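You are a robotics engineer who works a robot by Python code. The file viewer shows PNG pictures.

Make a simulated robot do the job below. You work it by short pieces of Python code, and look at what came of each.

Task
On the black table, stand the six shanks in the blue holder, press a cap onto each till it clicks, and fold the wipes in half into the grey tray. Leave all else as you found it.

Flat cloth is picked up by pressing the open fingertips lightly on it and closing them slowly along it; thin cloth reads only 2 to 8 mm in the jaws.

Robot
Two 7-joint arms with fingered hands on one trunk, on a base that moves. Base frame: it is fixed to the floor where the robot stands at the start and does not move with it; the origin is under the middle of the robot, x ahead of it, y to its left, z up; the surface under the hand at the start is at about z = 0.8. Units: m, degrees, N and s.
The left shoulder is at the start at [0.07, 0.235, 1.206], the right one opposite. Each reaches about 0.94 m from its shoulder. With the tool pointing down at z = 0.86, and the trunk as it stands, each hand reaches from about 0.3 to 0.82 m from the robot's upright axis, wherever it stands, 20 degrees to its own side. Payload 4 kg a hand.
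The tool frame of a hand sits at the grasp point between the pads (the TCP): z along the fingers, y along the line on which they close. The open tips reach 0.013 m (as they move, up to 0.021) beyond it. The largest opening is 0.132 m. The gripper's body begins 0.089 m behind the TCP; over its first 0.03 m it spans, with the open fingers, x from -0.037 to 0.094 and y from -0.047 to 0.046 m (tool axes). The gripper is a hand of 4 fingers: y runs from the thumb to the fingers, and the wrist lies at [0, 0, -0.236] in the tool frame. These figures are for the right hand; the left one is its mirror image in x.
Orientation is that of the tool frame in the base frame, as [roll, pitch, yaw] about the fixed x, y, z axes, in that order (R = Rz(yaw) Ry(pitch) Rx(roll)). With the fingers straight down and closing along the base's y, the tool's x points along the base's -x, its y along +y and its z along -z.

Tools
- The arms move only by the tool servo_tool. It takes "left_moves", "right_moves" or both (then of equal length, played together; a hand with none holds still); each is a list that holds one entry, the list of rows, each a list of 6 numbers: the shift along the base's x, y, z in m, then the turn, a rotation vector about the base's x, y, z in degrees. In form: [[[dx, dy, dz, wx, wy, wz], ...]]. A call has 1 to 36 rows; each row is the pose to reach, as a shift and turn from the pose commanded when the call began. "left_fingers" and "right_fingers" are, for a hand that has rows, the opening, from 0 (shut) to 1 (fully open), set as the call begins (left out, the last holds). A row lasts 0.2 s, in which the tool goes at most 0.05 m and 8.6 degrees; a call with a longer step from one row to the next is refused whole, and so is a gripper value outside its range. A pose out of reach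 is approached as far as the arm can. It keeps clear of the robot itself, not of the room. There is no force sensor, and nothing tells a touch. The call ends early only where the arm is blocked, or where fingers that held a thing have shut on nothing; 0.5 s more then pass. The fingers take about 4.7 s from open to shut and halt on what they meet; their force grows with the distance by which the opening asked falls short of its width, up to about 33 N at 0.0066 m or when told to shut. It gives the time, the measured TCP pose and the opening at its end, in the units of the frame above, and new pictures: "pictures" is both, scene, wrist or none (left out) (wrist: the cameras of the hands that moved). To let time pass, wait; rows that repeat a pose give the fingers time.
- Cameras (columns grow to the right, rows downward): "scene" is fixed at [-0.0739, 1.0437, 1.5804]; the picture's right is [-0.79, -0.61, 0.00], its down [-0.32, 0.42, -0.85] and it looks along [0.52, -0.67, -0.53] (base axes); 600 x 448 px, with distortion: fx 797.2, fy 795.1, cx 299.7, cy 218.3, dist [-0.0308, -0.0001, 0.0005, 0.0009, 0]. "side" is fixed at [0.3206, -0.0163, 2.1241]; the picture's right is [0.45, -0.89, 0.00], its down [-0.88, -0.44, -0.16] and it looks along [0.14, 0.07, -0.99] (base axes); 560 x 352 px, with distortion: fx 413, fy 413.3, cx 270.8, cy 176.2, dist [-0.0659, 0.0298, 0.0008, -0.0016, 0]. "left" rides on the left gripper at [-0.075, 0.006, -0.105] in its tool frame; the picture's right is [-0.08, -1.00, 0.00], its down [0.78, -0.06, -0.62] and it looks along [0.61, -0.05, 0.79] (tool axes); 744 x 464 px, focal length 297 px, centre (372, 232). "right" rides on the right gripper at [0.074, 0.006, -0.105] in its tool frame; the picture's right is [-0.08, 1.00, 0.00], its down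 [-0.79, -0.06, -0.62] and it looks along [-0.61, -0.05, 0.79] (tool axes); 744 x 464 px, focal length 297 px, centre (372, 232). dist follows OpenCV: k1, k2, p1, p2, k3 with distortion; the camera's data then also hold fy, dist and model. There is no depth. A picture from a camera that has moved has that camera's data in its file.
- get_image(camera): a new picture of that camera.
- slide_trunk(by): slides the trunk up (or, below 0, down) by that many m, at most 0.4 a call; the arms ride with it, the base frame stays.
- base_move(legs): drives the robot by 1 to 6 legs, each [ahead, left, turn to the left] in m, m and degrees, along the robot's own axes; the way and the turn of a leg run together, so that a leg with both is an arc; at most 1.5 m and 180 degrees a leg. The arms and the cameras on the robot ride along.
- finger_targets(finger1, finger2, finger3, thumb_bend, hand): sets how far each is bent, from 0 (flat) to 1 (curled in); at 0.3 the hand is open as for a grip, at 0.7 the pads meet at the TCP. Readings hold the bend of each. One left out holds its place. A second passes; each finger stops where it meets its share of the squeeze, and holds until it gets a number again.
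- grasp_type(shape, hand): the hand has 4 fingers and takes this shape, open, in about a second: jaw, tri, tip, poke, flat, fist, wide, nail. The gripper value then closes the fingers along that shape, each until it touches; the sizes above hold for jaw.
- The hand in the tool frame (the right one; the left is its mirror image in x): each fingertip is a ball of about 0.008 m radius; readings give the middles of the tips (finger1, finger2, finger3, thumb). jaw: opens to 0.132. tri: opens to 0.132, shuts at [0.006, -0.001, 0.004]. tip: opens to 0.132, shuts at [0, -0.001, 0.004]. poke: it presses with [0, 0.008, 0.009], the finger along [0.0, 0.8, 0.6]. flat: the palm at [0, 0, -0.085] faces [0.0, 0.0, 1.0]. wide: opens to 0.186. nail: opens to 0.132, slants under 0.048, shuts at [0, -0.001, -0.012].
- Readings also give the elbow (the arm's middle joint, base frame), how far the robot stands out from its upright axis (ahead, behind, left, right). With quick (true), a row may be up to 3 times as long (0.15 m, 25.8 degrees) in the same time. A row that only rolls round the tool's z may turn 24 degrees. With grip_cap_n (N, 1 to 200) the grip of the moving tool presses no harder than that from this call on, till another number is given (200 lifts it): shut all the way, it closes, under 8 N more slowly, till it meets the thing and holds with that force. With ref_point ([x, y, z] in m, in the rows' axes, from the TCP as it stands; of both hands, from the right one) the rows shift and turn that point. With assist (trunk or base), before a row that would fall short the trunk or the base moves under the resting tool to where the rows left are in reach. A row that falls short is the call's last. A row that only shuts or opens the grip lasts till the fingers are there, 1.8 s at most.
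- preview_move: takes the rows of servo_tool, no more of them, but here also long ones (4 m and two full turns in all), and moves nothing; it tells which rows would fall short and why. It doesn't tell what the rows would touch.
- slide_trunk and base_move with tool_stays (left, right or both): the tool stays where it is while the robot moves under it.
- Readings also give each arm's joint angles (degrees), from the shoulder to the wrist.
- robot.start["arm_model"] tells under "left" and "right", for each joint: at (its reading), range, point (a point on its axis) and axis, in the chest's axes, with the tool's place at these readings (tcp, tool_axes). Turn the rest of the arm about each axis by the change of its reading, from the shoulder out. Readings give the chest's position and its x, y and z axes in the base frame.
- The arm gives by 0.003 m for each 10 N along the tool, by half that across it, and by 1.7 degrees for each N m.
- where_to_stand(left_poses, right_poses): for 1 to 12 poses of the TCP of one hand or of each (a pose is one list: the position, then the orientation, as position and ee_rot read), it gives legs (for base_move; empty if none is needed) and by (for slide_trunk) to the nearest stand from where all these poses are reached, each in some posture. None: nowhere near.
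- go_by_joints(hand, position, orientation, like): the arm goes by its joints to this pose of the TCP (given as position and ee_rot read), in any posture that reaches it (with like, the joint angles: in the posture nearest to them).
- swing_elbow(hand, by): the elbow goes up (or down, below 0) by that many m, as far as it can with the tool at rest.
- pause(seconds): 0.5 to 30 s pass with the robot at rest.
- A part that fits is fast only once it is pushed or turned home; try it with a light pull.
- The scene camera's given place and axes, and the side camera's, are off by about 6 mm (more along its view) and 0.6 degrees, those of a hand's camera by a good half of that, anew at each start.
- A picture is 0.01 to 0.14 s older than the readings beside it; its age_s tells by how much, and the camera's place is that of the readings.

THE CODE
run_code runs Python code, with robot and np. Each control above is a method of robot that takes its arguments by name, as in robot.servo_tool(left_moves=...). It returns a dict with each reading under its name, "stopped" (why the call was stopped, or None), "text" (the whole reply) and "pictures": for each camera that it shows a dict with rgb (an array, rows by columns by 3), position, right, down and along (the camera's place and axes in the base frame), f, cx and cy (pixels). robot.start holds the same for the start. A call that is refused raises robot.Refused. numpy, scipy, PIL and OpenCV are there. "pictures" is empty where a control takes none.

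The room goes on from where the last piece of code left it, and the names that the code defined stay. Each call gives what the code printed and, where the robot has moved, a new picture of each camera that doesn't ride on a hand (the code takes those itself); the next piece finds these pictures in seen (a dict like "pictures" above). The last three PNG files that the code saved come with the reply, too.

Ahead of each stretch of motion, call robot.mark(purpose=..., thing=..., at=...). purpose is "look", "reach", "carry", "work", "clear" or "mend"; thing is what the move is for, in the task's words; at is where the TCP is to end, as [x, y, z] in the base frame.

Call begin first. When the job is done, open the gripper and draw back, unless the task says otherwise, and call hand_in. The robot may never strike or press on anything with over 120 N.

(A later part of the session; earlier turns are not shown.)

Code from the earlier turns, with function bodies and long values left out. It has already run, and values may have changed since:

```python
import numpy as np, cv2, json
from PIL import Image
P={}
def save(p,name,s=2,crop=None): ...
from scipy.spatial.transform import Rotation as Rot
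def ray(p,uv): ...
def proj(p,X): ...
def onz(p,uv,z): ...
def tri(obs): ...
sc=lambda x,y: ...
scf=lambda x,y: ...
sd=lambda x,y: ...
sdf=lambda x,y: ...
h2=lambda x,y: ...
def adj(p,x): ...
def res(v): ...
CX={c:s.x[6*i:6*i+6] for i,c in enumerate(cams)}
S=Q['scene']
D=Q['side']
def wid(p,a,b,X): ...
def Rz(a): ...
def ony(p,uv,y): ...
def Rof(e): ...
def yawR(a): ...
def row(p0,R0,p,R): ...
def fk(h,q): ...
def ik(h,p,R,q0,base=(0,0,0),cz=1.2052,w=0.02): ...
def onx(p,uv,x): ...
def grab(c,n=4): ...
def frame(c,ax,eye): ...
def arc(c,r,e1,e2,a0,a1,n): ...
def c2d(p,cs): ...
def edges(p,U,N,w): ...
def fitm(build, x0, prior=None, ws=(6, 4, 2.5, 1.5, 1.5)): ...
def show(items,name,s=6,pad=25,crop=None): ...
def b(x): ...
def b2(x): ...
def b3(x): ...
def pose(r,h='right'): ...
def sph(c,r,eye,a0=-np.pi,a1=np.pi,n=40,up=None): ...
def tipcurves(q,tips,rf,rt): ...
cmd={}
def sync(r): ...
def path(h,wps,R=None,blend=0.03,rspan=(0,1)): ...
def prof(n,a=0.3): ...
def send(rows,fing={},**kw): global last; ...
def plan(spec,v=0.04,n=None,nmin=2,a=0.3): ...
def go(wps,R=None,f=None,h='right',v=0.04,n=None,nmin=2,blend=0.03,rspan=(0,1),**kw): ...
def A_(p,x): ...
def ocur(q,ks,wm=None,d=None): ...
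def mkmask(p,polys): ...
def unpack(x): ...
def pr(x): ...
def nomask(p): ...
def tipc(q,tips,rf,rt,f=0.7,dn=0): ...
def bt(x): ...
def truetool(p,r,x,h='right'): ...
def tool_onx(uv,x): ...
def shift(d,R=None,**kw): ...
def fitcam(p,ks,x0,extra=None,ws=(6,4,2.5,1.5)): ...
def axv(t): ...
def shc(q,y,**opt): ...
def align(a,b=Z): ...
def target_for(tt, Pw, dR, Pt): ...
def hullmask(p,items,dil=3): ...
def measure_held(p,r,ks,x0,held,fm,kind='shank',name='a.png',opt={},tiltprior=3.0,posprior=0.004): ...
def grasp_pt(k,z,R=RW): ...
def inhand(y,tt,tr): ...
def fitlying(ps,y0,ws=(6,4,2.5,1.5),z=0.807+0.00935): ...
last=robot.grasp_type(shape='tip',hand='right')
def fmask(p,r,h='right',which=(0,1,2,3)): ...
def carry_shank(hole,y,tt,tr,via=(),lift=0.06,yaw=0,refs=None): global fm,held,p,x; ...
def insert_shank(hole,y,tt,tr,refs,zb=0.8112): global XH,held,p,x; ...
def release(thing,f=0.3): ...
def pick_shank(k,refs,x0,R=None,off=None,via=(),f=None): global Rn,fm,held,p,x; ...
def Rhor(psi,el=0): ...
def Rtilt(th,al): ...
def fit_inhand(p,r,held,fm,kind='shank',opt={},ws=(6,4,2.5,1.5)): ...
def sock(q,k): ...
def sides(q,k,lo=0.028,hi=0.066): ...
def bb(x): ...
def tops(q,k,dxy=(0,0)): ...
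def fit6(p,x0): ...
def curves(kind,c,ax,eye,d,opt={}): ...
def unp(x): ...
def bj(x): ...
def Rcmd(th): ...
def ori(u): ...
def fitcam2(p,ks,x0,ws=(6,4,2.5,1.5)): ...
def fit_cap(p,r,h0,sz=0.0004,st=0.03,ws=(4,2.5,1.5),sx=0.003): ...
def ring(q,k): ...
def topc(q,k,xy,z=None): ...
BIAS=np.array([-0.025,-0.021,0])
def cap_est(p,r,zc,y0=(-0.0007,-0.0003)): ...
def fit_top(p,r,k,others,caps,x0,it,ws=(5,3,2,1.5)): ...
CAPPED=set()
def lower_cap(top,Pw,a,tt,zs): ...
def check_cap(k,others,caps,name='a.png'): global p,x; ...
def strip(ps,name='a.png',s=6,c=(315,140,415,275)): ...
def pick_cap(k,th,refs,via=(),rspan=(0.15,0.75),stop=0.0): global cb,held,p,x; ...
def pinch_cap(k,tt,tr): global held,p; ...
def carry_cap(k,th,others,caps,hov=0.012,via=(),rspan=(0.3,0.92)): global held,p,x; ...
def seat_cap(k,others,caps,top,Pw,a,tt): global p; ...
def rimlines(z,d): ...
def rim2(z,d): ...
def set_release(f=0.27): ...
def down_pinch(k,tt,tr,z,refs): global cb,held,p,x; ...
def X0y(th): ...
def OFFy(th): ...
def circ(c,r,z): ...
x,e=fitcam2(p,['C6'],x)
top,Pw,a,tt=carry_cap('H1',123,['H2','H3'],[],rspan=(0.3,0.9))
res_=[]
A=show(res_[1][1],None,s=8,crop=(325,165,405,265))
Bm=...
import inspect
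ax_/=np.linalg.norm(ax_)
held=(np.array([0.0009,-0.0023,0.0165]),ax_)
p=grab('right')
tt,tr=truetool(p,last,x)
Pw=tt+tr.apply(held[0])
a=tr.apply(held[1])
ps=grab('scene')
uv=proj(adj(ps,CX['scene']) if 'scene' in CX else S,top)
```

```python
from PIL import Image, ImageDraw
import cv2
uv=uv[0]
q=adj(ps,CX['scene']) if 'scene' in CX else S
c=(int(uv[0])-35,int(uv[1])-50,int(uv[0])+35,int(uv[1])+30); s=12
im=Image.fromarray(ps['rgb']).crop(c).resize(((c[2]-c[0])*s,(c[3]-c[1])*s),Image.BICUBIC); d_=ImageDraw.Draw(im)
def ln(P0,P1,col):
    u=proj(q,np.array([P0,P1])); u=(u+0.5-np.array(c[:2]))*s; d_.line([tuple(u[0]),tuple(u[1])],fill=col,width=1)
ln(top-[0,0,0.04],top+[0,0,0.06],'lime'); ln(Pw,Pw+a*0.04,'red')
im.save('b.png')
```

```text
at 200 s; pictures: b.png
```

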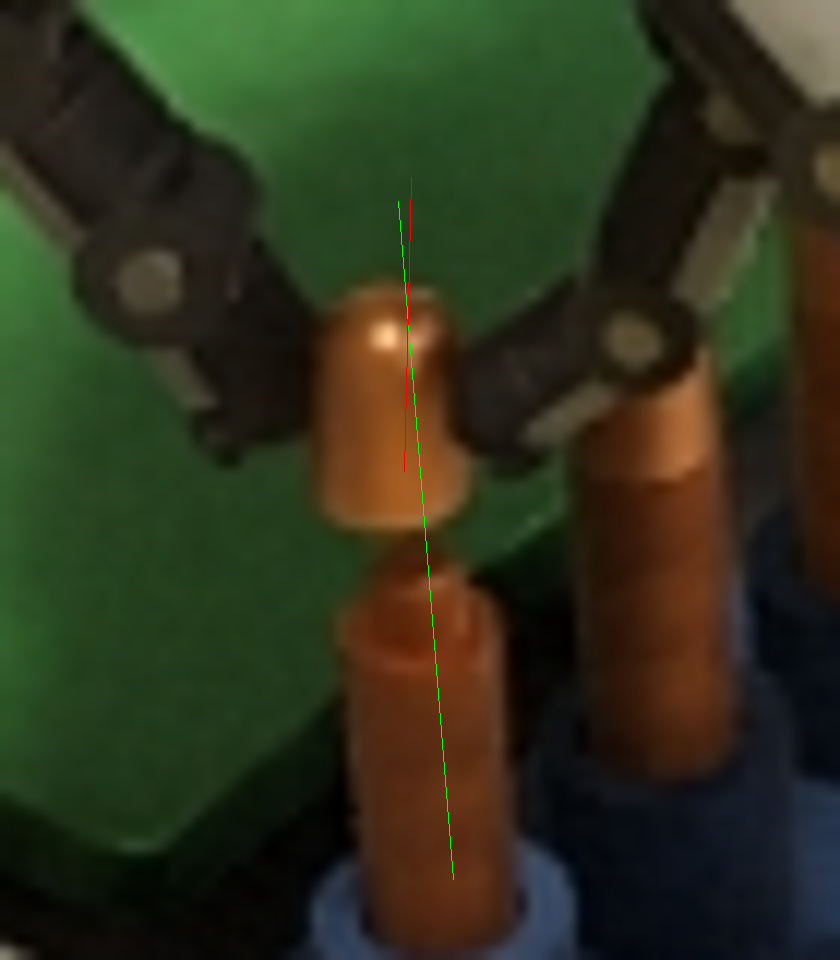

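```python
ax_=np.array([0.005,0.032,-1.]); ax_/=np.linalg.norm(ax_)
held=(np.array([0.0009,-0.0023,0.0165]),ax_)
tt,tr=truetool(p,last,x); Pw=tt+tr.apply(held[0]); a=tr.apply(held[1]); print(Pw,a)
robot.mark(purpose='carry',thing='cap',at=[0.586,0.407,0.90])
seat_cap('H1',['H2','H3'],[],top,Pw,a,tt)
```

```text
[0.5834 0.403  0.9014] [ 0.0004 -0.0886  0.9961]
right t 201.7 pos [0.5834 0.4065 0.9018] err mm [-1.6 -0.9  1.6] rot [-0.  -0.1  0.1] w 0.014
cap in hand [ 1.  -2.4 16.5] [-0.015  0.032 -0.999] 0.09
cam [ 7.87 -3.99  4.73  0.2  -0.15 -0.2 ] tops [-0.2  0.1  0.   0.   0.   0. ] 0.18
cap rel shoulder [ 0.2 -0.1  5. ] [-0.0185 -0.0177  0.9997] tool z 0.9025 tips [0.0002, 0.0134, 0.0051] [0.0002, -0.0164, 0.0025]
right t 203.0 pos [0.5841 0.4069 0.8961] err mm [-0.9 -0.5 11.4] rot [ 0.1 -0.3  0. ] w 0.0157
right t 204.0 pos [0.5829 0.4062 0.8998] err mm [-2.1 -1.2  1.1] rot [-0.1 -0.   0.1] w 0.0154
at 204 s; pictures: scene, side, a.png
```

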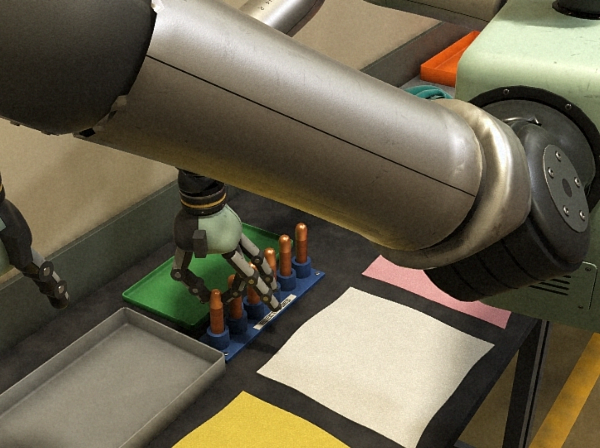

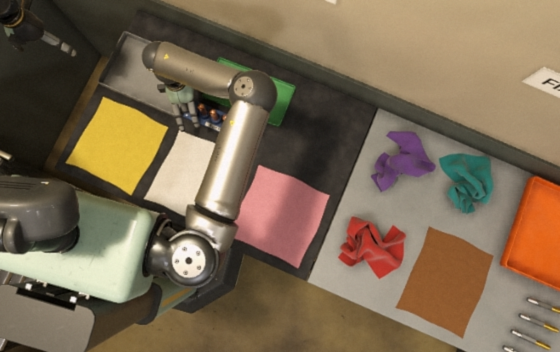

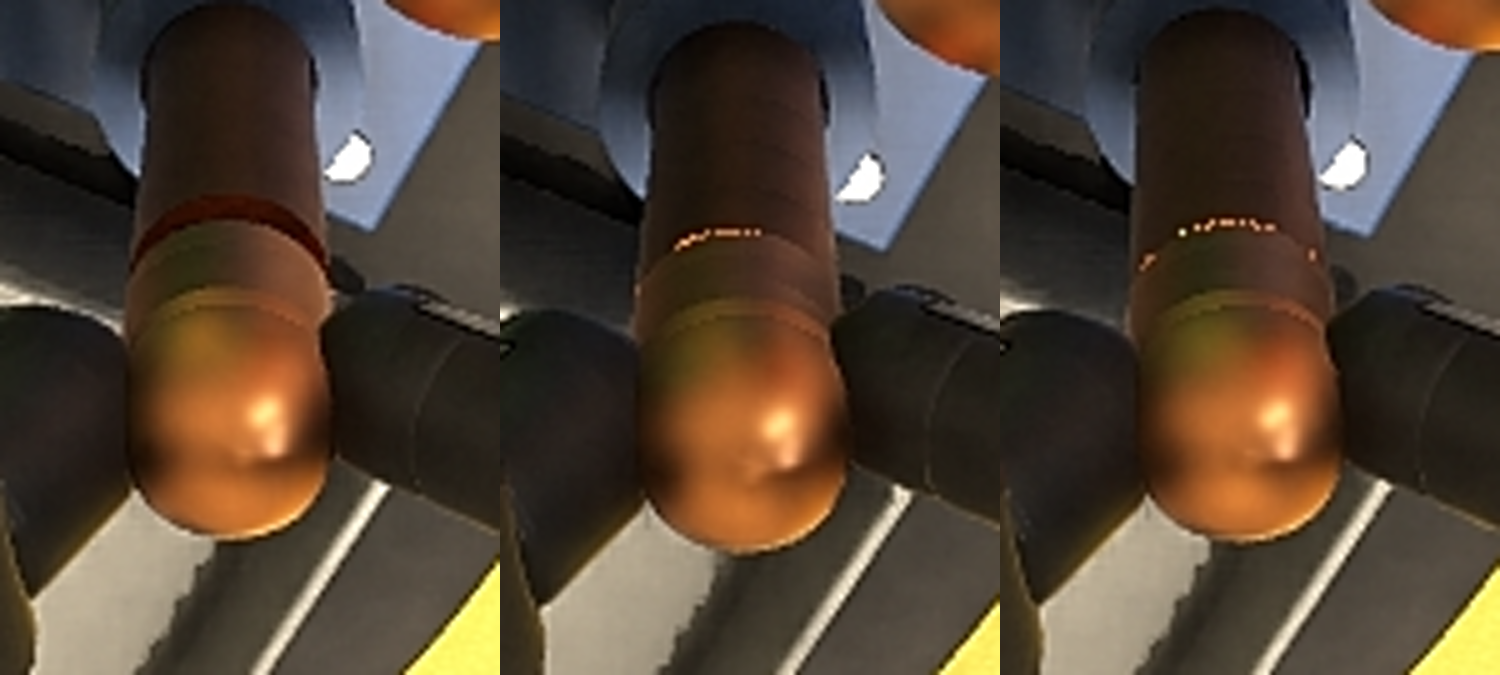

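```python
set_release(0.27)
CAPPED.append('H1') if isinstance(CAPPED,list) else CAPPED.add('H1')
print(last['right_fingertips'])
c0=cmd['right'][0]
robot.mark(purpose='clear',thing='cap',at=[c0[0]-0.01,c0[1],0.965])
go([c0+[0,0,0.035],np.array([c0[0]-0.01,c0[1],0.965])],R=yawR(118),v=0.04,blend=0.015,rspan=(0.5,1))
print({k:last[k] for k in last if k not in('pictures','text')})
save(grab('right'),'a.png',1.5); save(grab('left'),'b.png',1.5)
for h in('left','right'): print(h,[j['range'] for j in robot.start['arm_model'][h]['joints']] if 'joints' in robot.start['arm_model'][h] else robot.start['arm_model'][h])
```

```text
right t 204.9 pos [0.5831 0.4056 0.8975] err mm [-1.9 -1.8  3. ] rot [-0.  -0.1  0.1] w 0.0154
right t 206.6 pos [0.5834 0.406  0.8965] err mm [-1.6 -1.4  2. ] rot [-0.  -0.1  0.1] w 0.0358
[[0.024, 0.101, -0.0096], [-0.0003, 0.0262, 0.0051], [-0.0232, 0.0981, -0.0074], [-0.0005, -0.0285, 0.0037]]
right t 207.6 pos [0.5735 0.4057 0.9662] err mm [-1.5 -1.7  1.2] rot [0.  0.1 0.2] w 0.0358
{'stopped': None, 'clock': 207.6, 'left_position': [0.504, 0.7597, 1.0871], 'left_ee_rot': [-179.7, -0.3, -167.6], 'left_gripper_width': 0.1319, 'left_shape': 'jaw', 'left_bend': [0.3, 0.3, 0.3, 0.3], 'left_fingertips': [[-0.023, 0.0741, 0.0047], [-0.0002, 0.0737, 0.0046], [0.0229, 0.0747, 0.0046], [0.0003, -0.0761, 0.0042]], 'left_joint angles': [-34.8, 133.0, 35.0, 110.5, -69.0, 29.0, -128.5], 'left_elbow': [0.225, 0.836, 1.467], 'right_position': [0.5735, 0.4057, 0.9662], 'right_ee_rot': [179.9, 0.1, -61.8], 'right_gripper_width': 0.0358, 'right_shape': 'tip', 'right_bend': [0.02, 0.59, 0.07, 0.59], 'right_fingertips': [[0.0231, 0.1002, -0.0103], [-0.0003, 0.0262, 0.0051], [-0.0225, 0.0957, -0.006], [-0.0005, -0.0285, 0.0037]], 'right_joint angles': [107.1, 12.2, -110.7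, 101.8, -69.9, 12.9, -17.1], 'right_elbow': [0.552, 0.132, 1.3679], "right joints allow a turn about the tool's z of": [190.0, -170.0], 'trunk travel left (down, up)': [-0.755, 0.185], 'robot x, y, heading': [0.0977, 0.3193, 12.3], 'stands out': [0.59, 0.29, 0.56, 0.34], 'chest position': [0.1029, 0.3218, 1.2762], 'chest axes': [[0.977, 0.213, -0.0041], [-0.213, 0.977, -0.0011], [0.0037, 0.0019, 1.0]]}
left {'at': [-34.74, 132.96, 35.31, 110.65, -69.28, 28.97, -128.35], 'range': [[-66.0, 170.0], [-23.0, 147.0], [-147.0, 147.0], [2.0, 144.0], [-84.0, 84.0], [-115.0, 115.0], [-172.0, 172.0]], 'point': [[0.0655, 0.1607, 0.0007], [0.0655, 0.234, 0.0008], [0.1058, 0.3102, 0.0594], [0.2283, 0.4756, 0.1926], [0.4507, 0.3172, 0.1222], [0.4807, 0.3407, 0.0536], [0.4809, 0.3406, -0.0014]], 'axis': [[0.0, -1.0, -0.0013], [0.8238, 0.0007, -0.5668], [-0.3863, -0.7311, -0.5624], [0.1377, 0.5571, -0.8189], [-0.6832, -0.5452, -0.4858], [-0.622, 0.783, -0.004], [-0.0038, 0.002, 1.0]], 'slides': [False, False, False, False, False, False, False], 'tcp': [0.4816, 0.3402, -0.1827], 'tool_axes': [[-1.0, -0.0021, -0.0038], [-0.0021, 1.0, -0.002], [0.0038, -0.002, -1.0]]}
right {'at': [112.36, 9.07, -115.25, 85.87, -69.79, 23.21, 76.43], 'range': [[-66.0, 170.0], [-23.0, 147.0], [-147.0, 147.0], [2.0, 144.0], [-84.0, 84.0], [-115.0, 115.0], [-172.0, 172.0]], 'point': [[0.0655, -0.1638, 0.0003], [0.0655, -0.237, 0.0002], [0.1605, -0.2535, 0.0397], [0.3915, -0.2639, 0.1212], [0.5204, -0.0243, 0.047], [0.5511, -0.0314, -0.0248], [0.5517, -0.0312, -0.0798]], 'axis': [[0.0, -1.0, -0.0013], [0.3839, 0.0012, -0.9234], [0.9119, -0.158, 0.3789], [-0.2851, 0.4201, 0.8615], [0.8882, -0.222, 0.4022], [0.2396, 0.9709, 0.0068], [0.0102, 0.0045, -0.9999]], 'slides': [False, False, False, False, False, False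, False], 'tcp': [0.5535, -0.0303, -0.2611], 'tool_axes': [[-0.9999, 0.0051, -0.0102], [0.0051, 1.0, 0.0046], [0.0102, 0.0045, -0.9999]]}
at 208 s; pictures: scene, side, a.png, b.png
```

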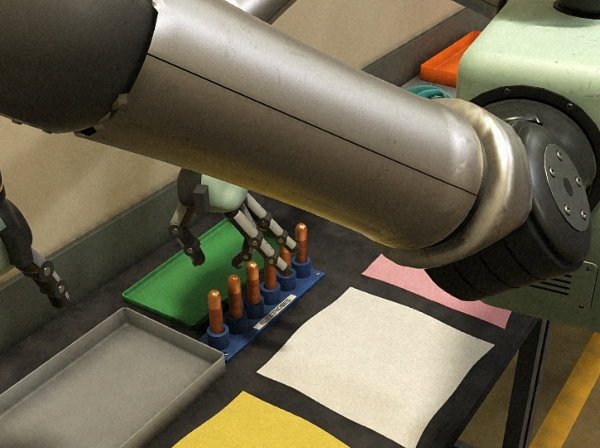

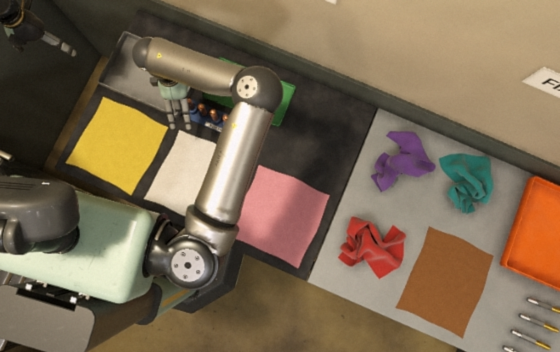

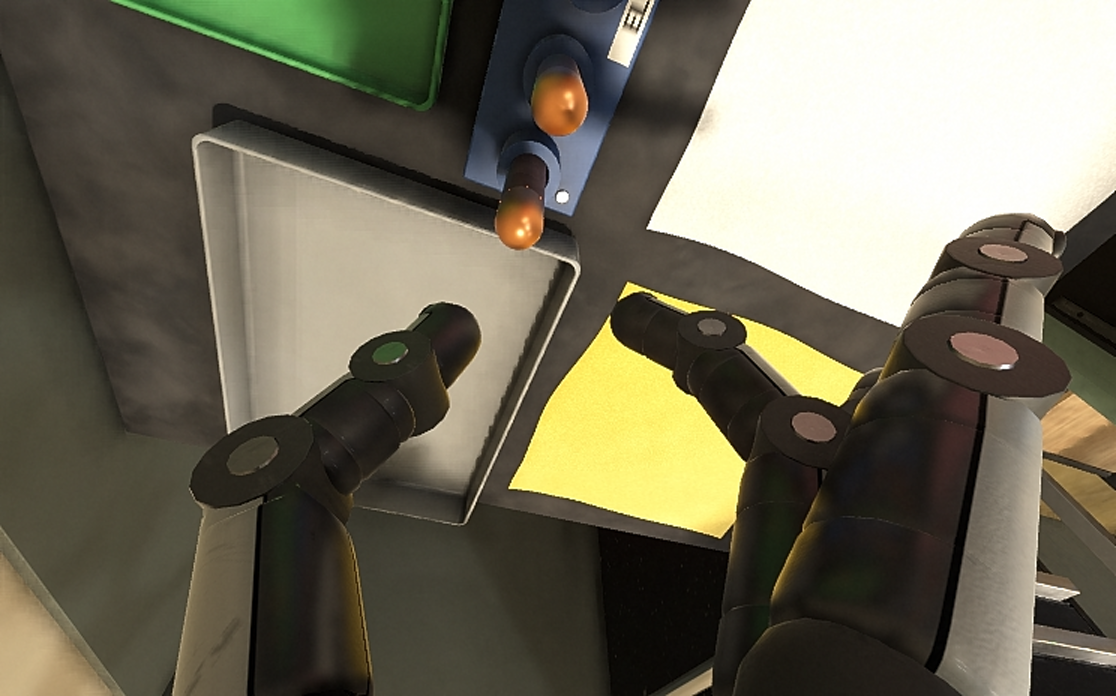

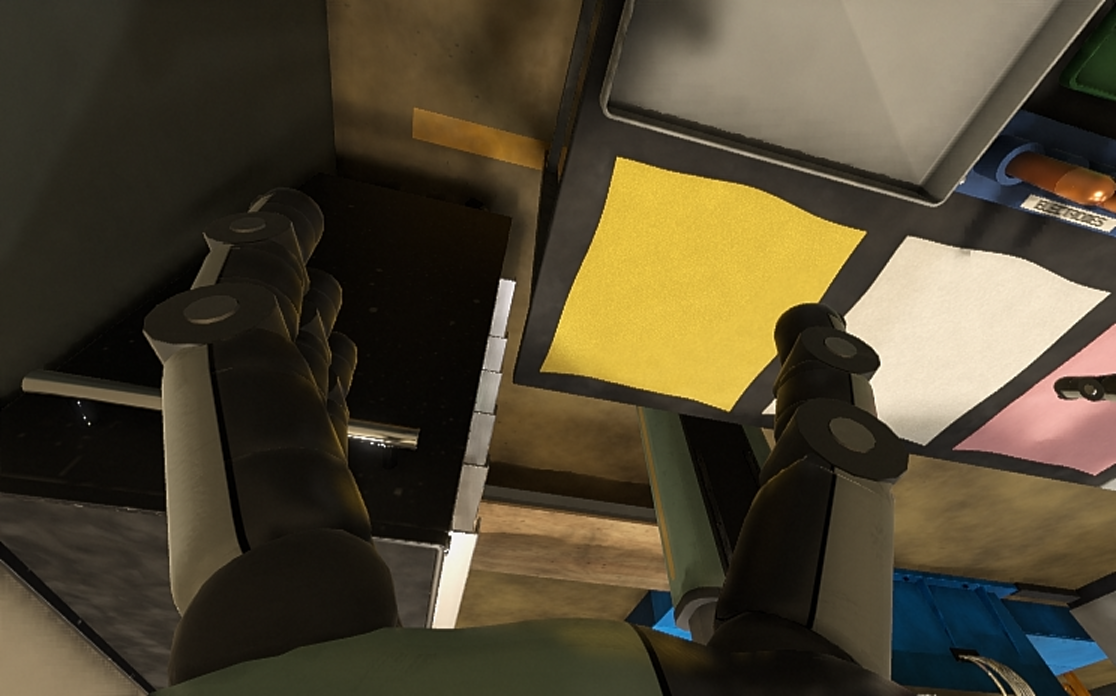

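```python
print(CX.keys())
def ortho(q,rgb,x0,x1,y0,y1,z=0.804,res=0.001):
    xs=np.arange(x1,x0,-res); ys=np.arange(y1,y0,-res)
    X,Y=np.meshgrid(xs,ys,indexing='ij'); Pp=np.c_[X.ravel(),Y.ravel(),np.full(X.size,z)]
    uv=proj(q,Pp).astype(np.float32)
    return cv2.remap(rgb,uv[:,0].reshape(X.shape),uv[:,1].reshape(X.shape),cv2.INTER_CUBIC)
def gridded(img,x0,x1,y0,y1,res=0.001,step=0.05):
    im=Image.fromarray(img); d=ImageDraw.Draw(im)
    for x_ in np.arange(np.ceil(x0/step)*step,x1,step):
        v=(x1-x_)/res; d.line([(0,v),(8,v)],fill='cyan'); d.text((10,v-5),'%.2f'%x_,fill='cyan')
        for y_ in np.arange(np.ceil(y0/step)*step,y1,step):
            u=(y1-y_)/res; d.line([(u-2,v),(u+2,v)],fill='cyan'); d.line([(u,v-2),(u,v+2)],fill='cyan')
    for y_ in np.arange(np.ceil(y0/step)*step,y1,step):
        u=(y1-y_)/res; d.text((u-10,2),'%.2f'%y_,fill='cyan')
    return im
B=(0.18,0.85,-0.2,0.8)
gridded(ortho(D,P['side']['rgb'],*B),*B).save('a.png')
gridded(ortho(S,P['scene']['rgb'],*B),*B).save('b.png')
pl=grab('left'); gridded(ortho(adj(pl,CX['left']),pl['rgb'],*B),*B).save('c.png')
```

```text
dict_keys(['scene', 'side', 'left', 'right'])
at 208 s; pictures: a.png, b.png, c.png
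```

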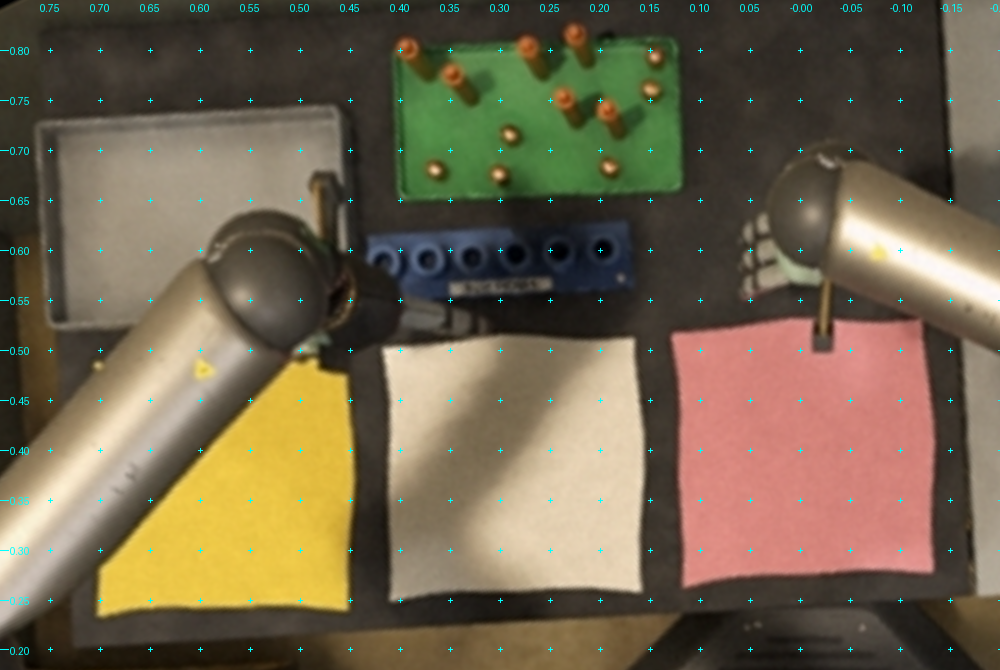

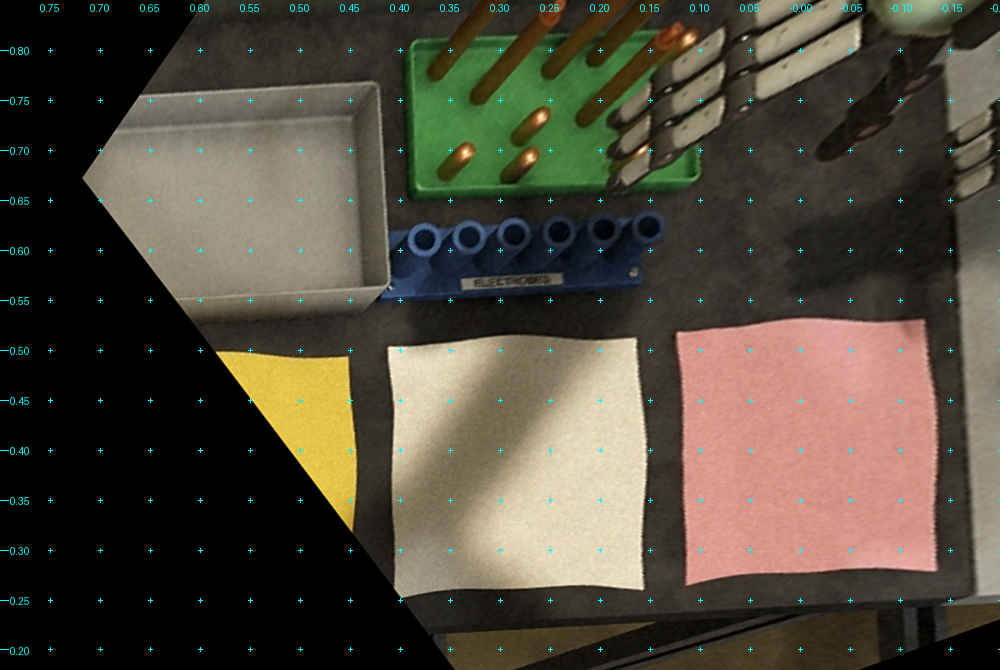

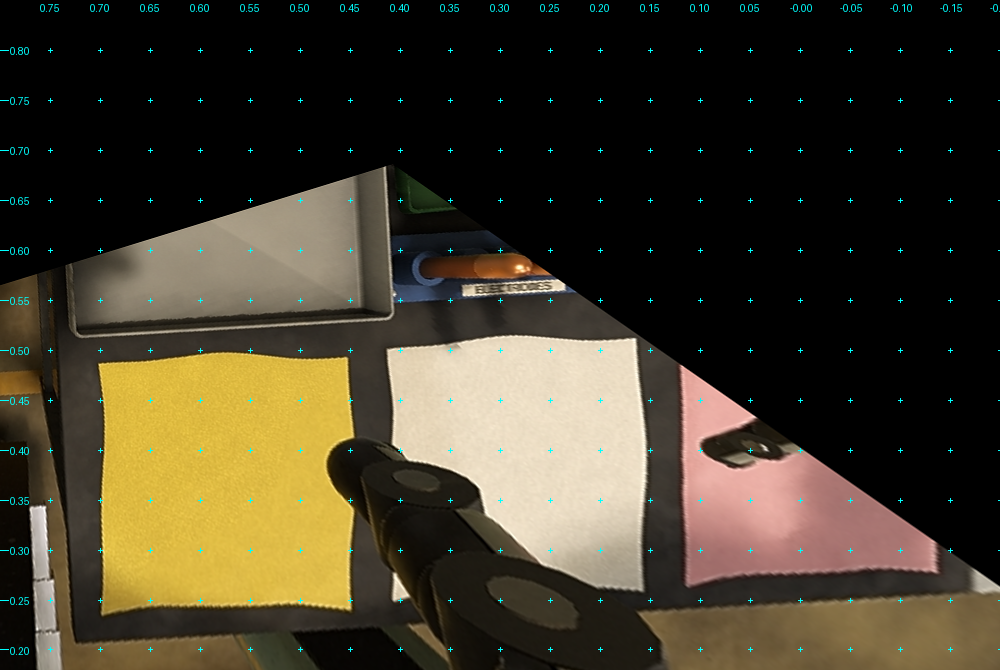

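```python
oS=ortho(S,P['scene']['rgb'],*B); oL=ortho(adj(pl,CX['left']),pl['rgb'],*B); oD=ortho(D,P['side']['rgb'],*B)
from scipy import ndimage as ndi
def blob(img,seed,test):
    m=test(img.astype(float)); m=ndi.binary_opening(m,iterations=2); l,n=ndi.label(m)
    k=l[int((B[1]-seed[0])*1000),int((B[3]-seed[1])*1000)]; mm=ndi.binary_fill_holes(l==k)
    v,u=np.nonzero(mm); X=B[1]-v/1000; Y=B[3]-u/1000
    z=(X-X.mean())+1j*(Y-Y.mean()); ang=np.degrees(np.angle(-(z**4).mean()))/4
    return X.mean().round(4),Y.mean().round(4),round(ang,2),round(len(X)**.5,1)
print('yellow',blob(oL,(0.37,0.57),lambda i:(i[...,0]>120)&(i[...,0]-i[...,2]>70)))
for o in (oS,oD):
    print('white',blob(o,(0.38,0.28),lambda i:(i[...,0]>105)&(i[...,1]>95)))
    print('pink',blob(o,(0.40,0),lambda i:(i[...,0]>140)&(i[...,0]-i[...,1]>35)))
W={'yellow':(0.368,0.571,0.7),'white':(0.385,0.283,2.0),'pink':(0.403,-0.008,3.0)}
TR=(0.630,0.589,3.6)
def two(c,yaw,z,half=0.09):
    e=Rz(yaw).apply([0,1,0]); c=np.r_[c[:2],z]
    return {'left':(c+e*half,yawR(90+yaw)),'right':(c-e*half,yawR(90+yaw))}
keys={}
for k,w in W.items():
    keys[k]=two(w,w[2],0.815); keys[k+'^']=two(w,w[2],0.97)
keys['t0']=two((0.55,0.584),3.6,0.95); keys['t1']=two((0.69,0.593),3.6,0.83); keys['t1^']=two((0.69,0.593),3.6,0.9)
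def study(base,cz,ks,q0={'left':[110,30,-120,100,-68,15,-10],'right':[110,20,-115,100,-68,15,-10]}):
    for k in ks:
        s=''
        for h in('left','right'):
            q,e=ik(h,*keys[k][h],np.array(q0[h],float),base,cz); s+=' | %s %s e%.1f'%(h[0],q.round(0).astype(int).tolist(),e)
        print('%-8s'%k,s)
for base in [(0.0,0.35,0),(0.0,0.33,8),(0.02,0.42,5)]:
    print(base); study(base,1.276,keys)
lp=[list(keys[k]['left'][0])+list(keys[k]['left'][1].as_euler('xyz',degrees=True)) for k in keys]
rp=[list(keys[k]['right'][0])+list(keys[k]['right'][1].as_euler('xyz',degrees=True)) for k in keys]
lp=[list(map(float,v)) for v in lp]; rp=[list(map(float,v)) for v in rp]
print(robot.where_to_stand(left_poses=lp,right_poses=rp)['text'])
```

```text
yellow (np.float64(0.3679), np.float64(0.5757), np.float64(0.63), 247.1)
white (np.float64(0.3861), np.float64(0.2824), np.float64(1.13), 250.0)
pink (np.float64(0.4024), np.float64(-0.0076), np.float64(2.07), 250.1)
white (np.float64(0.3847), np.float64(0.2853), np.float64(1.07), 252.2)
pink (np.float64(0.3999), np.float64(-0.004), np.float64(1.82), 249.4)
(0.0, 0.35, 0)
yellow    | l [81, 65, -111, 122, -67, -18, -35] e0.0 | r [85, -13, -113, 87, -68, -3, 10] e0.0
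yellow^   | l [123, 66, -128, 135, -76, 4, -24] e0.0 | r [112, -12, -109, 100, -63, 18, 22] e0.0
white     | l [89, 10, -118, 109, -63, -9, 9] e0.0 | r [88, 35, -118, 118, -65, -15, -11] e0.0
white^    | l [112, 13, -112, 122, -64, 10, 19] e0.0 | r [116, 35, -120, 131, -66, 7, 0] e0.0
pink      | l [63, -23, -86, 57, -78, -28, -14] e29.5 | r [81, 75, -107, 105, -65, -9, -65] e0.0
pink^     | l [93, -23, -93, 70, -79, 4, 7] e27.4 | r [125, 78, -129, 115, -84, 4, -59] e0.0
t0        | l [110, 47, -124, 95, -70, 12, -40] e0.0 | r [100, -22, -118, 48, -72, 28, -21] e0.0
t1        | l [84, 17, -124, 29, -66, 28, -66] e0.0 | r [86, -23, -147, 31, -32, 37, -10] e54.8
t1^       | l [93, 21, -125, 41, -69, 27, -63] e0.0 | r [95, -23, -147, 35, -33, 43, -7] e47.7
(0.0, 0.33, 8)
yellow    | l [85, 55, -113, 116, -66, -14, -39] e0.0 | r [87, -8, -115, 91, -66, -3, 16] e0.0
yellow^   | l [119, 55, -125, 128, -72, 6, -29] e0.0 | r [112, -7, -110, 103, -63, 17, 27] e0.0
white     | l [89, 5, -118, 105, -63, -7, 2] e0.0 | r [86, 42, -118, 123, -66, -18, -5] e0.0
white^    | l [113, 7, -112, 117, -63, 12, 12] e0.0 | r [117, 42, -121, 137, -67, 5, 7] e0.0
pink      | l [59, -23, -85, 62, -76, -33, -19] e43.1 | r [56, 87, -84, 111, -65, -11, -63] e0.0
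pink^     | l [92, -23, -92, 76, -75, 2, 4] e43.4 | r [139, 81, -147, 116, -84, 4, -54] e33.0
t0        | l [108, 35, -123, 86, -68, 16, -44] e0.0 | r [102, -12, -118, 59, -69, 26, -12] e0.0
t1        | l [82, 2, -147, 19, -51, 47, -55] e7.1 | r [82, -23, -147, 19, -44, 41, -17] e37.5
t1^       | l [90, 3, -147, 22, -59, 51, -60] e2.0 | r [90, -23, -147, 23, -48, 47, -16] e29.8
(0.02, 0.42, 5)
yellow    | l [86, 46, -117, 124, -66, -18, -20] e0.0 | r [89, 1, -118, 107, -64, -9, 19] e0.0
yellow^   | l [118, 46, -122, 137, -68, 5, -8] e0.0 | r [114, 3, -111, 119, -61, 12, 29] e0.0
white     | l [88, -6, -116, 99, -65, -6, 11] e0.0 | r [83, 57, -115, 127, -67, -21, -20] e0.0
white^    | l [114, -5, -110, 112, -60, 15, 23] e0.0 | r [121, 57, -125, 141, -72, 4, -7] e0.0
pink      | l [49, -23, -79, 63, -65, -43, -29] e75.3 | r [9, 90, -37, 102, -62, -5, -78] e0.0
pink^     | l [88, -23, -91, 76, -67, -3, 6] e78.0 | r [18, 106, -31, 112, -73, 9, -71] e0.0
t0        | l [109, 33, -122, 98, -67, 13, -29] e0.0 | r [106, 0, -117, 81, -66, 20, -8] e0.0
t1        | l [84, 8, -121, 33, -67, 23, -59] e0.0 | r [83, -21, -147, 21, -52, 44, -26] e11.6
t1^       | l [94, 12, -124, 46, -68, 26, -53] e0.0 | r [91, -21, -147, 24, -56, 50, -27] e4.9
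legs: None
by: None
at 208 s; pictures: scene, side
```

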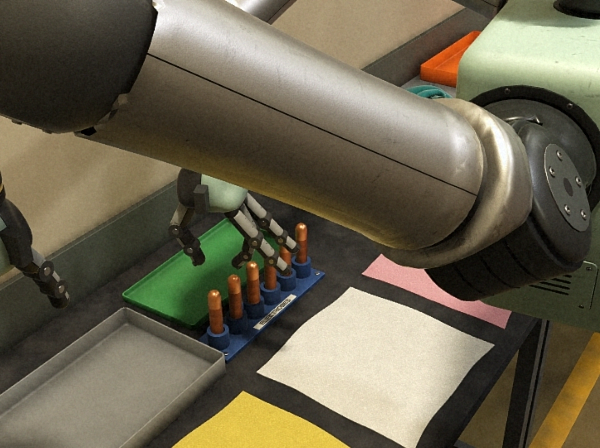

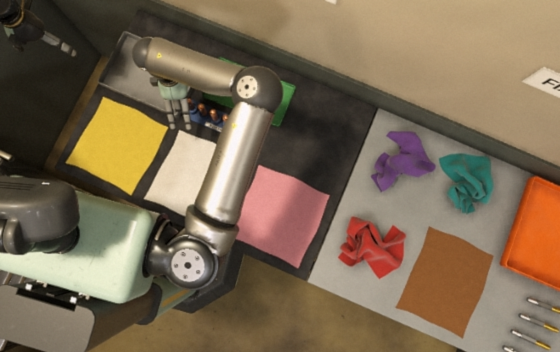

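```python
W={'yellow':(0.368,0.573,0.6),'white':(0.3855,0.2835,1.1),'pink':(0.4015,-0.0065,2.0)}
keys={}
for k,w in W.items():
    keys[k]=two(w,w[2],0.815); keys[k+'^']=two(w,w[2],0.97)
keys['t0']=two((0.55,0.584),3.6,0.95); keys['t1']=two((0.69,0.593),3.6,0.83); keys['t1^']=two((0.69,0.593),3.6,0.9)
for base,cz in [((0.04,0.44,5),1.276),((0.05,0.44,0),1.276),((0.04,0.42,5),1.22),((0.06,0.42,5),1.276),((0.03,0.45,3),1.206)]:
    print(base,cz); study(base,cz,['yellow','yellow^','white','white^','t0','t1','t1^'])
f_=lambda ks,h:[list(map(float,list(keys[k][h][0])+list(keys[k][h][1].as_euler('xyz',degrees=True)))) for k in ks]
for ks in (['yellow','yellow^','white','white^','t0','t1','t1^'],['yellow','yellow^','t0','t1','t1^'],['pink','pink^']):
    print(ks,robot.where_to_stand(left_poses=f_(ks,'left'),right_poses=f_(ks,'right'))['text'])
```

```text
(0.04, 0.44, 5) 1.276
yellow    | l [86, 43, -118, 127, -66, -20, -14] e0.0 | r [89, 2, -119, 112, -64, -11, 22] e0.0
yellow^   | l [116, 44, -119, 141, -69, 4, -2] e0.0 | r [115, 4, -112, 125, -60, 10, 33] e0.0
white     | l [87, -9, -115, 99, -66, -7, 13] e0.0 | r [81, 62, -114, 130, -68, -23, -22] e0.0
white^    | l [114, -8, -109, 112, -61, 14, 25] e0.0 | r [105, 66, -106, 144, -84, 3, -9] e2.6
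t0        | l [110, 33, -122, 103, -66, 12, -23] e0.0 | r [108, 4, -118, 89, -63, 18, -3] e0.0
t1        | l [86, 12, -117, 47, -66, 16, -53] e0.0 | r [85, -18, -145, 28, -54, 42, -26] e0.0
t1^       | l [96, 15, -122, 56, -67, 22, -47] e0.0 | r [93, -15, -133, 34, -65, 37, -32] e0.0
(0.05, 0.44, 0) 1.276
yellow    | l [83, 50, -117, 132, -67, -24, -12] e0.0 | r [88, -3, -118, 110, -64, -10, 20] e0.0
yellow^   | l [100, 55, -101, 144, -84, 4, 0] e8.4 | r [115, -1, -110, 123, -60, 11, 31] e0.0
white     | l [88, -5, -116, 104, -65, -8, 19] e0.0 | r [83, 55, -116, 129, -67, -22, -21] e0.0
white^    | l [114, -4, -110, 117, -60, 13, 31] e0.0 | r [120, 55, -125, 143, -71, 3, -8] e0.0
t0        | l [111, 41, -123, 110, -68, 9, -21] e0.0 | r [107, -2, -117, 86, -63, 20, -5] e0.0
t1        | l [88, 24, -116, 61, -65, 11, -47] e0.0 | r [86, -23, -147, 29, -49, 43, -22] e5.7
t1^       | l [98, 26, -121, 69, -67, 17, -42] e0.0 | r [95, -23, -145, 33, -54, 47, -23] e0.0
(0.04, 0.42, 5) 1.22
yellow    | l [97, 47, -121, 133, -68, -13, -12] e0.0 | r [99, -1, -116, 115, -63, -3, 28] e0.0
yellow^   | l [128, 49, -120, 143, -71, 15, -4] e0.0 | r [124, 3, -108, 123, -59, 20, 35] e0.0
white     | l [98, -7, -114, 108, -64, 0, 19] e0.0 | r [96, 58, -121, 137, -70, -15, -10] e0.0
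white^    | l [123, -3, -107, 116, -59, 22, 26] e0.0 | r [118, 61, -107, 144, -84, 16, -4] e8.1
t0        | l [119, 35, -125, 104, -68, 19, -25] e0.0 | r [114, 1, -117, 88, -64, 26, -2] e0.0
t1        | l [94, 16, -121, 55, -67, 20, -50] e0.0 | r [92, -20, -143, 31, -56, 45, -24] e0.0
t1^       | l [104, 17, -126, 60, -68, 27, -47] e0.0 | r [101, -18, -139, 37, -62, 46, -27] e0.0
(0.06, 0.42, 5) 1.276
yellow    | l [84, 48, -118, 130, -67, -23, -17] e0.0 | r [88, -2, -118, 112, -64, -11, 26] e0.0
yellow^   | l [100, 53, -100, 144, -84, 3, -4] e2.3 | r [115, 0, -110, 125, -60, 11, 37] e0.0
white     | l [87, -7, -116, 105, -65, -9, 17] e0.0 | r [81, 58, -116, 133, -68, -26, -15] e0.0
white^    | l [115, -5, -109, 118, -60, 13, 29] e0.0 | r [103, 61, -104, 144, -84, 6, -4] e14.5
t0        | l [111, 37, -122, 107, -67, 10, -24] e0.0 | r [108, 1, -118, 91, -63, 18, 0] e0.0
t1        | l [87, 19, -116, 57, -66, 13, -50] e0.0 | r [85, -19, -137, 30, -59, 35, -28] e0.0
t1^       | l [97, 20, -121, 65, -67, 18, -45] e0.0 | r [93, -14, -126, 38, -68, 31, -31] e0.0
(0.03, 0.45, 3) 1.206
yellow    | l [100, 43, -121, 134, -67, -11, -6] e0.0 | r [101, 2, -116, 118, -62, -1, 25] e0.0
yellow^   | l [129, 45, -117, 142, -70, 18, 1] e0.0 | r [126, 7, -108, 125, -59, 22, 31] e0.0
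white     | l [99, -9, -113, 105, -64, 3, 20] e0.0 | r [100, 61, -121, 135, -71, -12, -17] e0.0
white^    | l [124, -5, -106, 111, -59, 25, 26] e0.0 | r [138, 60, -128, 143, -76, 18, -10] e0.0
t0        | l [121, 33, -125, 104, -67, 21, -21] e0.0 | r [116, 3, -118, 88, -64, 28, -6] e0.0
t1        | l [96, 15, -122, 56, -67, 22, -47] e0.0 | r [94, -19, -145, 32, -56, 48, -26] e0.0
t1^       | l [105, 16, -127, 60, -68, 29, -44] e0.0 | r [102, -18, -141, 37, -61, 50, -28] e0.0
['yellow', 'yellow^', 'white', 'white^', 't0', 't1', 't1^'] legs: None
by: None
['yellow', 'yellow^', 't0', 't1', 't1^'] legs: [[0.075, -0.075, 0.0], [0.0, 0.0, 15.0]]
by: -0.1
['pink', 'pink^'] legs: [[0.0, 0.0, -30.0]]
by: 0.0
at 208 s; pictures: scene, side
```

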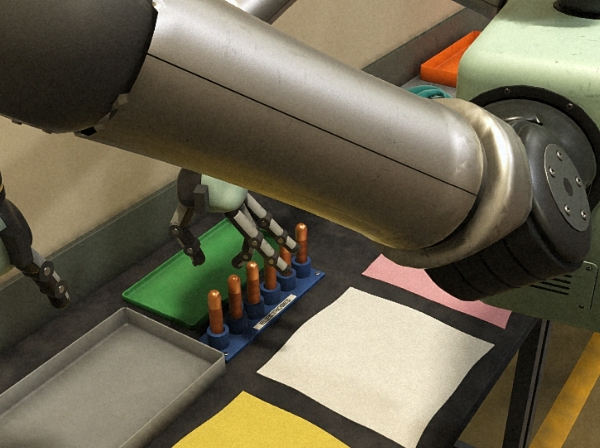

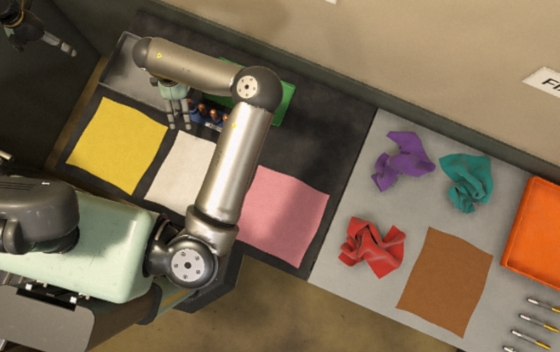

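```python
keys['t1']=two((0.672,0.592),3.6,0.83); keys['t1^']=two((0.68,0.592),3.6,0.9)
keys['white^']=two((0.43,0.33),1.5,0.95); keys['yellow^']=two((0.41,0.575),1.5,0.95); keys['pink^']=two((0.40,0.0),2,0.95)
for base,cz in [((0.03,0.07,3),1.276)]:
    print(base,cz); study(base,cz,['pink','pink^'])
for base,cz in [((0.03,0.43,3),1.276),((0.03,0.42,5),1.276),((0.04,0.43,4),1.276)]:
    print(base,cz); study(base,cz,['yellow','yellow^','white','white^','t0','t1','t1^'])
base=(0.03,0.07,3)
q0=np.array(last['left_joint angles']); q1,e=ik('left',[0.41,0.27,1.0],yawR(85),np.array([115,30,-120,120,-65,10,0.]),base,1.276); print(q1.round(0),e)
for u in np.linspace(0,1,9):
    a_,R_,pts=fk('left',q0+(q1-q0)*u); T=lambda v:Rz(base[2]).apply(v)+[base[0],base[1],1.276]
    print(round(u,2),T(a_).round(3),Rot.from_matrix(R_).as_euler('xyz',degrees=True).round(0),'elbow',T(pts[3]).round(3))
```

```text
(0.03, 0.07, 3) 1.276
pink      | l [89, 5, -118, 108, -63, -9, 10] e0.0 | r [87, 41, -118, 123, -66, -18, -10] e0.0
pink^     | l [109, 8, -112, 120, -64, 7, 19] e0.0 | r [113, 40, -121, 136, -67, 2, 3] e0.0
(0.03, 0.43, 3) 1.276
yellow    | l [85, 48, -117, 127, -66, -20, -17] e0.0 | r [89, 0, -118, 108, -64, -9, 19] e0.0
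yellow^   | l [114, 46, -122, 132, -68, 3, -10] e0.0 | r [110, 3, -112, 113, -63, 10, 20] e0.0
white     | l [88, -6, -116, 101, -65, -7, 13] e0.0 | r [83, 56, -115, 127, -67, -21, -20] e0.0
white^    | l [111, 3, -115, 112, -61, 12, 15] e0.0 | r [114, 45, -122, 131, -68, 3, -6] e0.0
t0        | l [110, 36, -122, 102, -67, 12, -25] e0.0 | r [107, -1, -118, 83, -64, 21, -6] e0.0
t1        | l [87, 19, -116, 55, -66, 13, -50] e0.0 | r [83, -23, -147, 23, -54, 45, -26] e1.4
t1^       | l [97, 19, -122, 60, -67, 20, -47] e0.0 | r [94, -21, -145, 32, -55, 47, -24] e0.0
(0.03, 0.42, 5) 1.276
yellow    | l [85, 47, -117, 125, -66, -20, -19] e0.0 | r [89, 0, -118, 108, -64, -9, 21] e0.0
yellow^   | l [113, 45, -122, 130, -68, 3, -12] e0.0 | r [111, 3, -114, 113, -61, 11, 22] e0.0
white     | l [88, -6, -116, 101, -65, -7, 12] e0.0 | r [83, 57, -115, 129, -67, -22, -18] e0.0
white^    | l [110, 3, -114, 111, -62, 11, 13] e0.0 | r [114, 46, -122, 133, -68, 3, -4] e0.0
t0        | l [110, 34, -122, 100, -67, 13, -27] e0.0 | r [107, 0, -118, 84, -64, 20, -5] e0.0
t1        | l [87, 16, -117, 51, -66, 15, -53] e0.0 | r [85, -21, -147, 28, -52, 44, -22] e0.0
t1^       | l [96, 16, -122, 56, -67, 22, -49] e0.0 | r [94, -19, -141, 33, -59, 45, -26] e0.0
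(0.04, 0.43, 4) 1.276
yellow    | l [85, 47, -117, 127, -66, -21, -16] e0.0 | r [89, 0, -118, 110, -64, -10, 21] e0.0
yellow^   | l [114, 45, -122, 133, -68, 2, -9] e0.0 | r [111, 3, -113, 115, -61, 10, 23] e0.0
white     | l [87, -7, -116, 101, -65, -7, 14] e0.0 | r [82, 58, -115, 130, -67, -23, -19] e0.0
white^    | l [110, 2, -113, 112, -62, 11, 16] e0.0 | r [114, 47, -123, 134, -69, 2, -4] e0.0
t0        | l [110, 36, -122, 104, -67, 11, -25] e0.0 | r [108, 1, -118, 87, -63, 19, -4] e0.0
t1        | l [87, 19, -116, 58, -66, 12, -49] e0.0 | r [85, -19, -138, 30, -59, 36, -29] e0.0
t1^       | l [97, 19, -121, 62, -67, 19, -45] e0.0 | r [93, -17, -132, 34, -66, 36, -32] e0.0
[ 122.   40. -121.  133.  -67.   12.   -9.] 0.00023593087024556026
0.0 [0.493 0.436 1.092] [-180.    0. -180.] elbow [0.233 0.557 1.468]
0.12 [0.453 0.52  1.097] [-175.    2. -152.] elbow [0.146 0.603 1.451]
0.25 [0.42  0.535 1.064] [-167.   -4. -130.] elbow [0.088 0.635 1.394]
0.38 [0.414 0.485 1.023] [-162.  -16. -117.] elbow [0.076 0.653 1.322]
0.5 [0.425 0.395 1.   ] [-163.  -28. -111.] elbow [0.111 0.654 1.262]
0.62 [0.429 0.299 0.998] [-169.  -34. -109.] elbow [0.178 0.64  1.237]
0.75 [0.416 0.231 1.001] [-176.  -31. -108.] elbow [0.252 0.612 1.259]
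0.88 [0.402 0.218 0.997] [ 179.  -19. -105.] elbow [0.306 0.571 1.323]
1.0 [0.408 0.269 1.   ] [180.  -0. -98.] elbow [0.322 0.521 1.414]
at 208 s; pictures: none, as the robot has not moved
```

```python
def leg_to(tgt):
    bx,by,bh=last['robot x, y, heading']; dh=tgt[2]-bh
    d=Rz(-(bh+dh/2)).apply([tgt[0]-bx,tgt[1]-by,0]); return [float(d[0]),float(d[1]),float(dh)]
robot.mark(purpose='reach',thing='pink wipe',at=[0.405,-0.096,0.815])
last=robot.grasp_type(shape='jaw',hand='right')
lg=leg_to((0.03,0.07,3)); print(lg)
last=robot.base_move(legs=[lg]); sync(last)
print({k:last[k] for k in last if k not in('pictures','text')})
```

```text
[-0.1003837125660826, -0.23805554026623724, -9.3]
{'stopped': None, 'clock': 211.0, 'left_position': [0.5015, 0.4385, 1.0878], 'left_ee_rot': [-179.7, -0.2, -177.2], 'left_gripper_width': 0.1319, 'left_shape': 'jaw', 'left_bend': [0.3, 0.3, 0.3, 0.3], 'left_fingertips': [[-0.023, 0.0741, 0.0047], [-0.0002, 0.0737, 0.0046], [0.0229, 0.0747, 0.0046], [0.0003, -0.0761, 0.0042]], 'left_joint angles': [-34.8, 133.0, 35.0, 110.5, -69.1, 29.0, -128.5], 'left_elbow': [0.2399, 0.56, 1.4669], 'right_position': [0.5115, 0.0779, 0.9668], 'right_ee_rot': [179.9, 0.1, -71.4], 'right_gripper_width': 0.1316, 'right_shape': 'jaw', 'right_bend': [0.3, 0.3, 0.3, 0.3], 'right_fingertips': [[0.0226, 0.0742, 0.0048], [-0.0006, 0.0738, 0.0055], [-0.0226, 0.0745, 0.0049], [0.001, -0.0762, 0.0035]], 'right_joint angles': [107.1, 12.2, -110.7, 101.7, -69.9, 12.9, -17.1], 'right_elbow': [0.445, -0.188, 1.368], 'trunk travel left (down, up)': [-0.756, 0.184], 'robot x, y, heading': [0.0302, 0.0763, 2.5], 'stands out': [0.59, 0.29, 0.56, 0.34], 'chest position': [0.0329, 0.0738, 1.2761], 'chest axes': [[0.9989, 0.0466, -0.0033], [-0.0466, 0.9989, -0.0006], [0.0033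, 0.0008, 1.0]]}
at 211 s; pictures: scene, side
```

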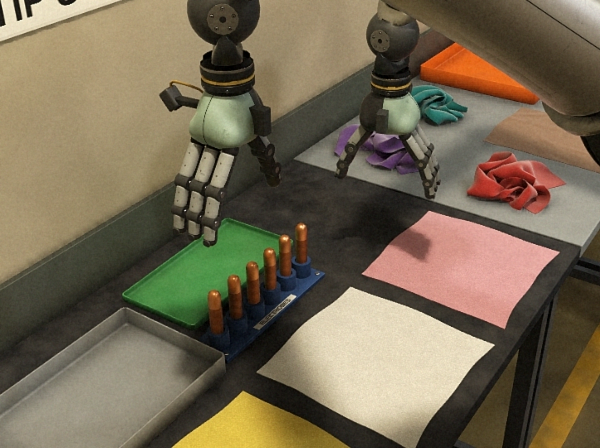

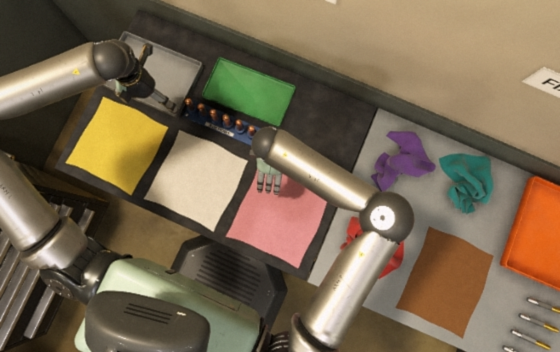

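```python
base=tuple(last['robot x, y, heading'])
tgt=[0.405,0.32,1.01]; Rt=yawR(88)
q1,e=ik('left',tgt,Rt,np.array([115,30,-120,120,-65,10,0.]),base,1.276); print(q1.round(0),e)
robot.mark(purpose='reach',thing='pink wipe',at=[0.398,0.083,0.815])
last=robot.go_by_joints(hand='left',position=tgt,orientation=[float(v) for v in Rt.as_euler('xyz',degrees=True)],like=[float(v) for v in q1]); sync(last)
print({k:last[k] for k in last if k not in('pictures','text')})
save(grab('left'),'a.png',1.5); save(grab('right'),'b.png',1.5)
```

```text
[ 126.   49. -124.  135.  -70.   13.  -13.] 0.00030547409344789354
{'stopped': None, 'clock': 218.1, 'left_position': [0.4048, 0.3193, 1.0097], 'left_ee_rot': [179.9, -0.1, -92.1], 'left_gripper_width': 0.1319, 'left_shape': 'jaw', 'left_bend': [0.3, 0.3, 0.3, 0.3], 'left_fingertips': [[-0.023, 0.0741, 0.0047], [-0.0002, 0.0737, 0.0046], [0.0229, 0.0747, 0.0046], [0.0003, -0.0761, 0.0042]], 'left_joint angles': [125.3, 49.4, -121.9, 135.9, -71.3, 12.6, -12.5], 'left_elbow': [0.2868, 0.567, 1.4051], 'right_position': [0.5118, 0.0786, 0.9666], 'right_ee_rot': [179.9, 0.1, -71.4], 'right_gripper_width': 0.1316, 'right_shape': 'jaw', 'right_bend': [0.3, 0.3, 0.3, 0.3], 'right_fingertips': [[0.0226, 0.0742, 0.0048], [-0.0006, 0.0738, 0.0055], [-0.0226, 0.0745, 0.0049], [0.001, -0.0762, 0.0035]], 'right_joint angles': [107.0, 12.2, -110.6, 101.7, -70.1, 12.9, -17.2], 'right_elbow': [0.4448, -0.1879, 1.367], 'trunk travel left (down, up)': [-0.756, 0.184], 'robot x, y, heading': [0.0303, 0.0765, 2.5], 'stands out': [0.57, 0.29, 0.56, 0.34], 'chest position': [0.0332, 0.0743, 1.2758], 'chest axes': [[0.9989, 0.0469, -0.0035], [-0.0469, 0.9989, -0.0009], [0.0035, 0.0011, 1.0]]}
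at 218 s; pictures: scene, side, a.png, b.png
```

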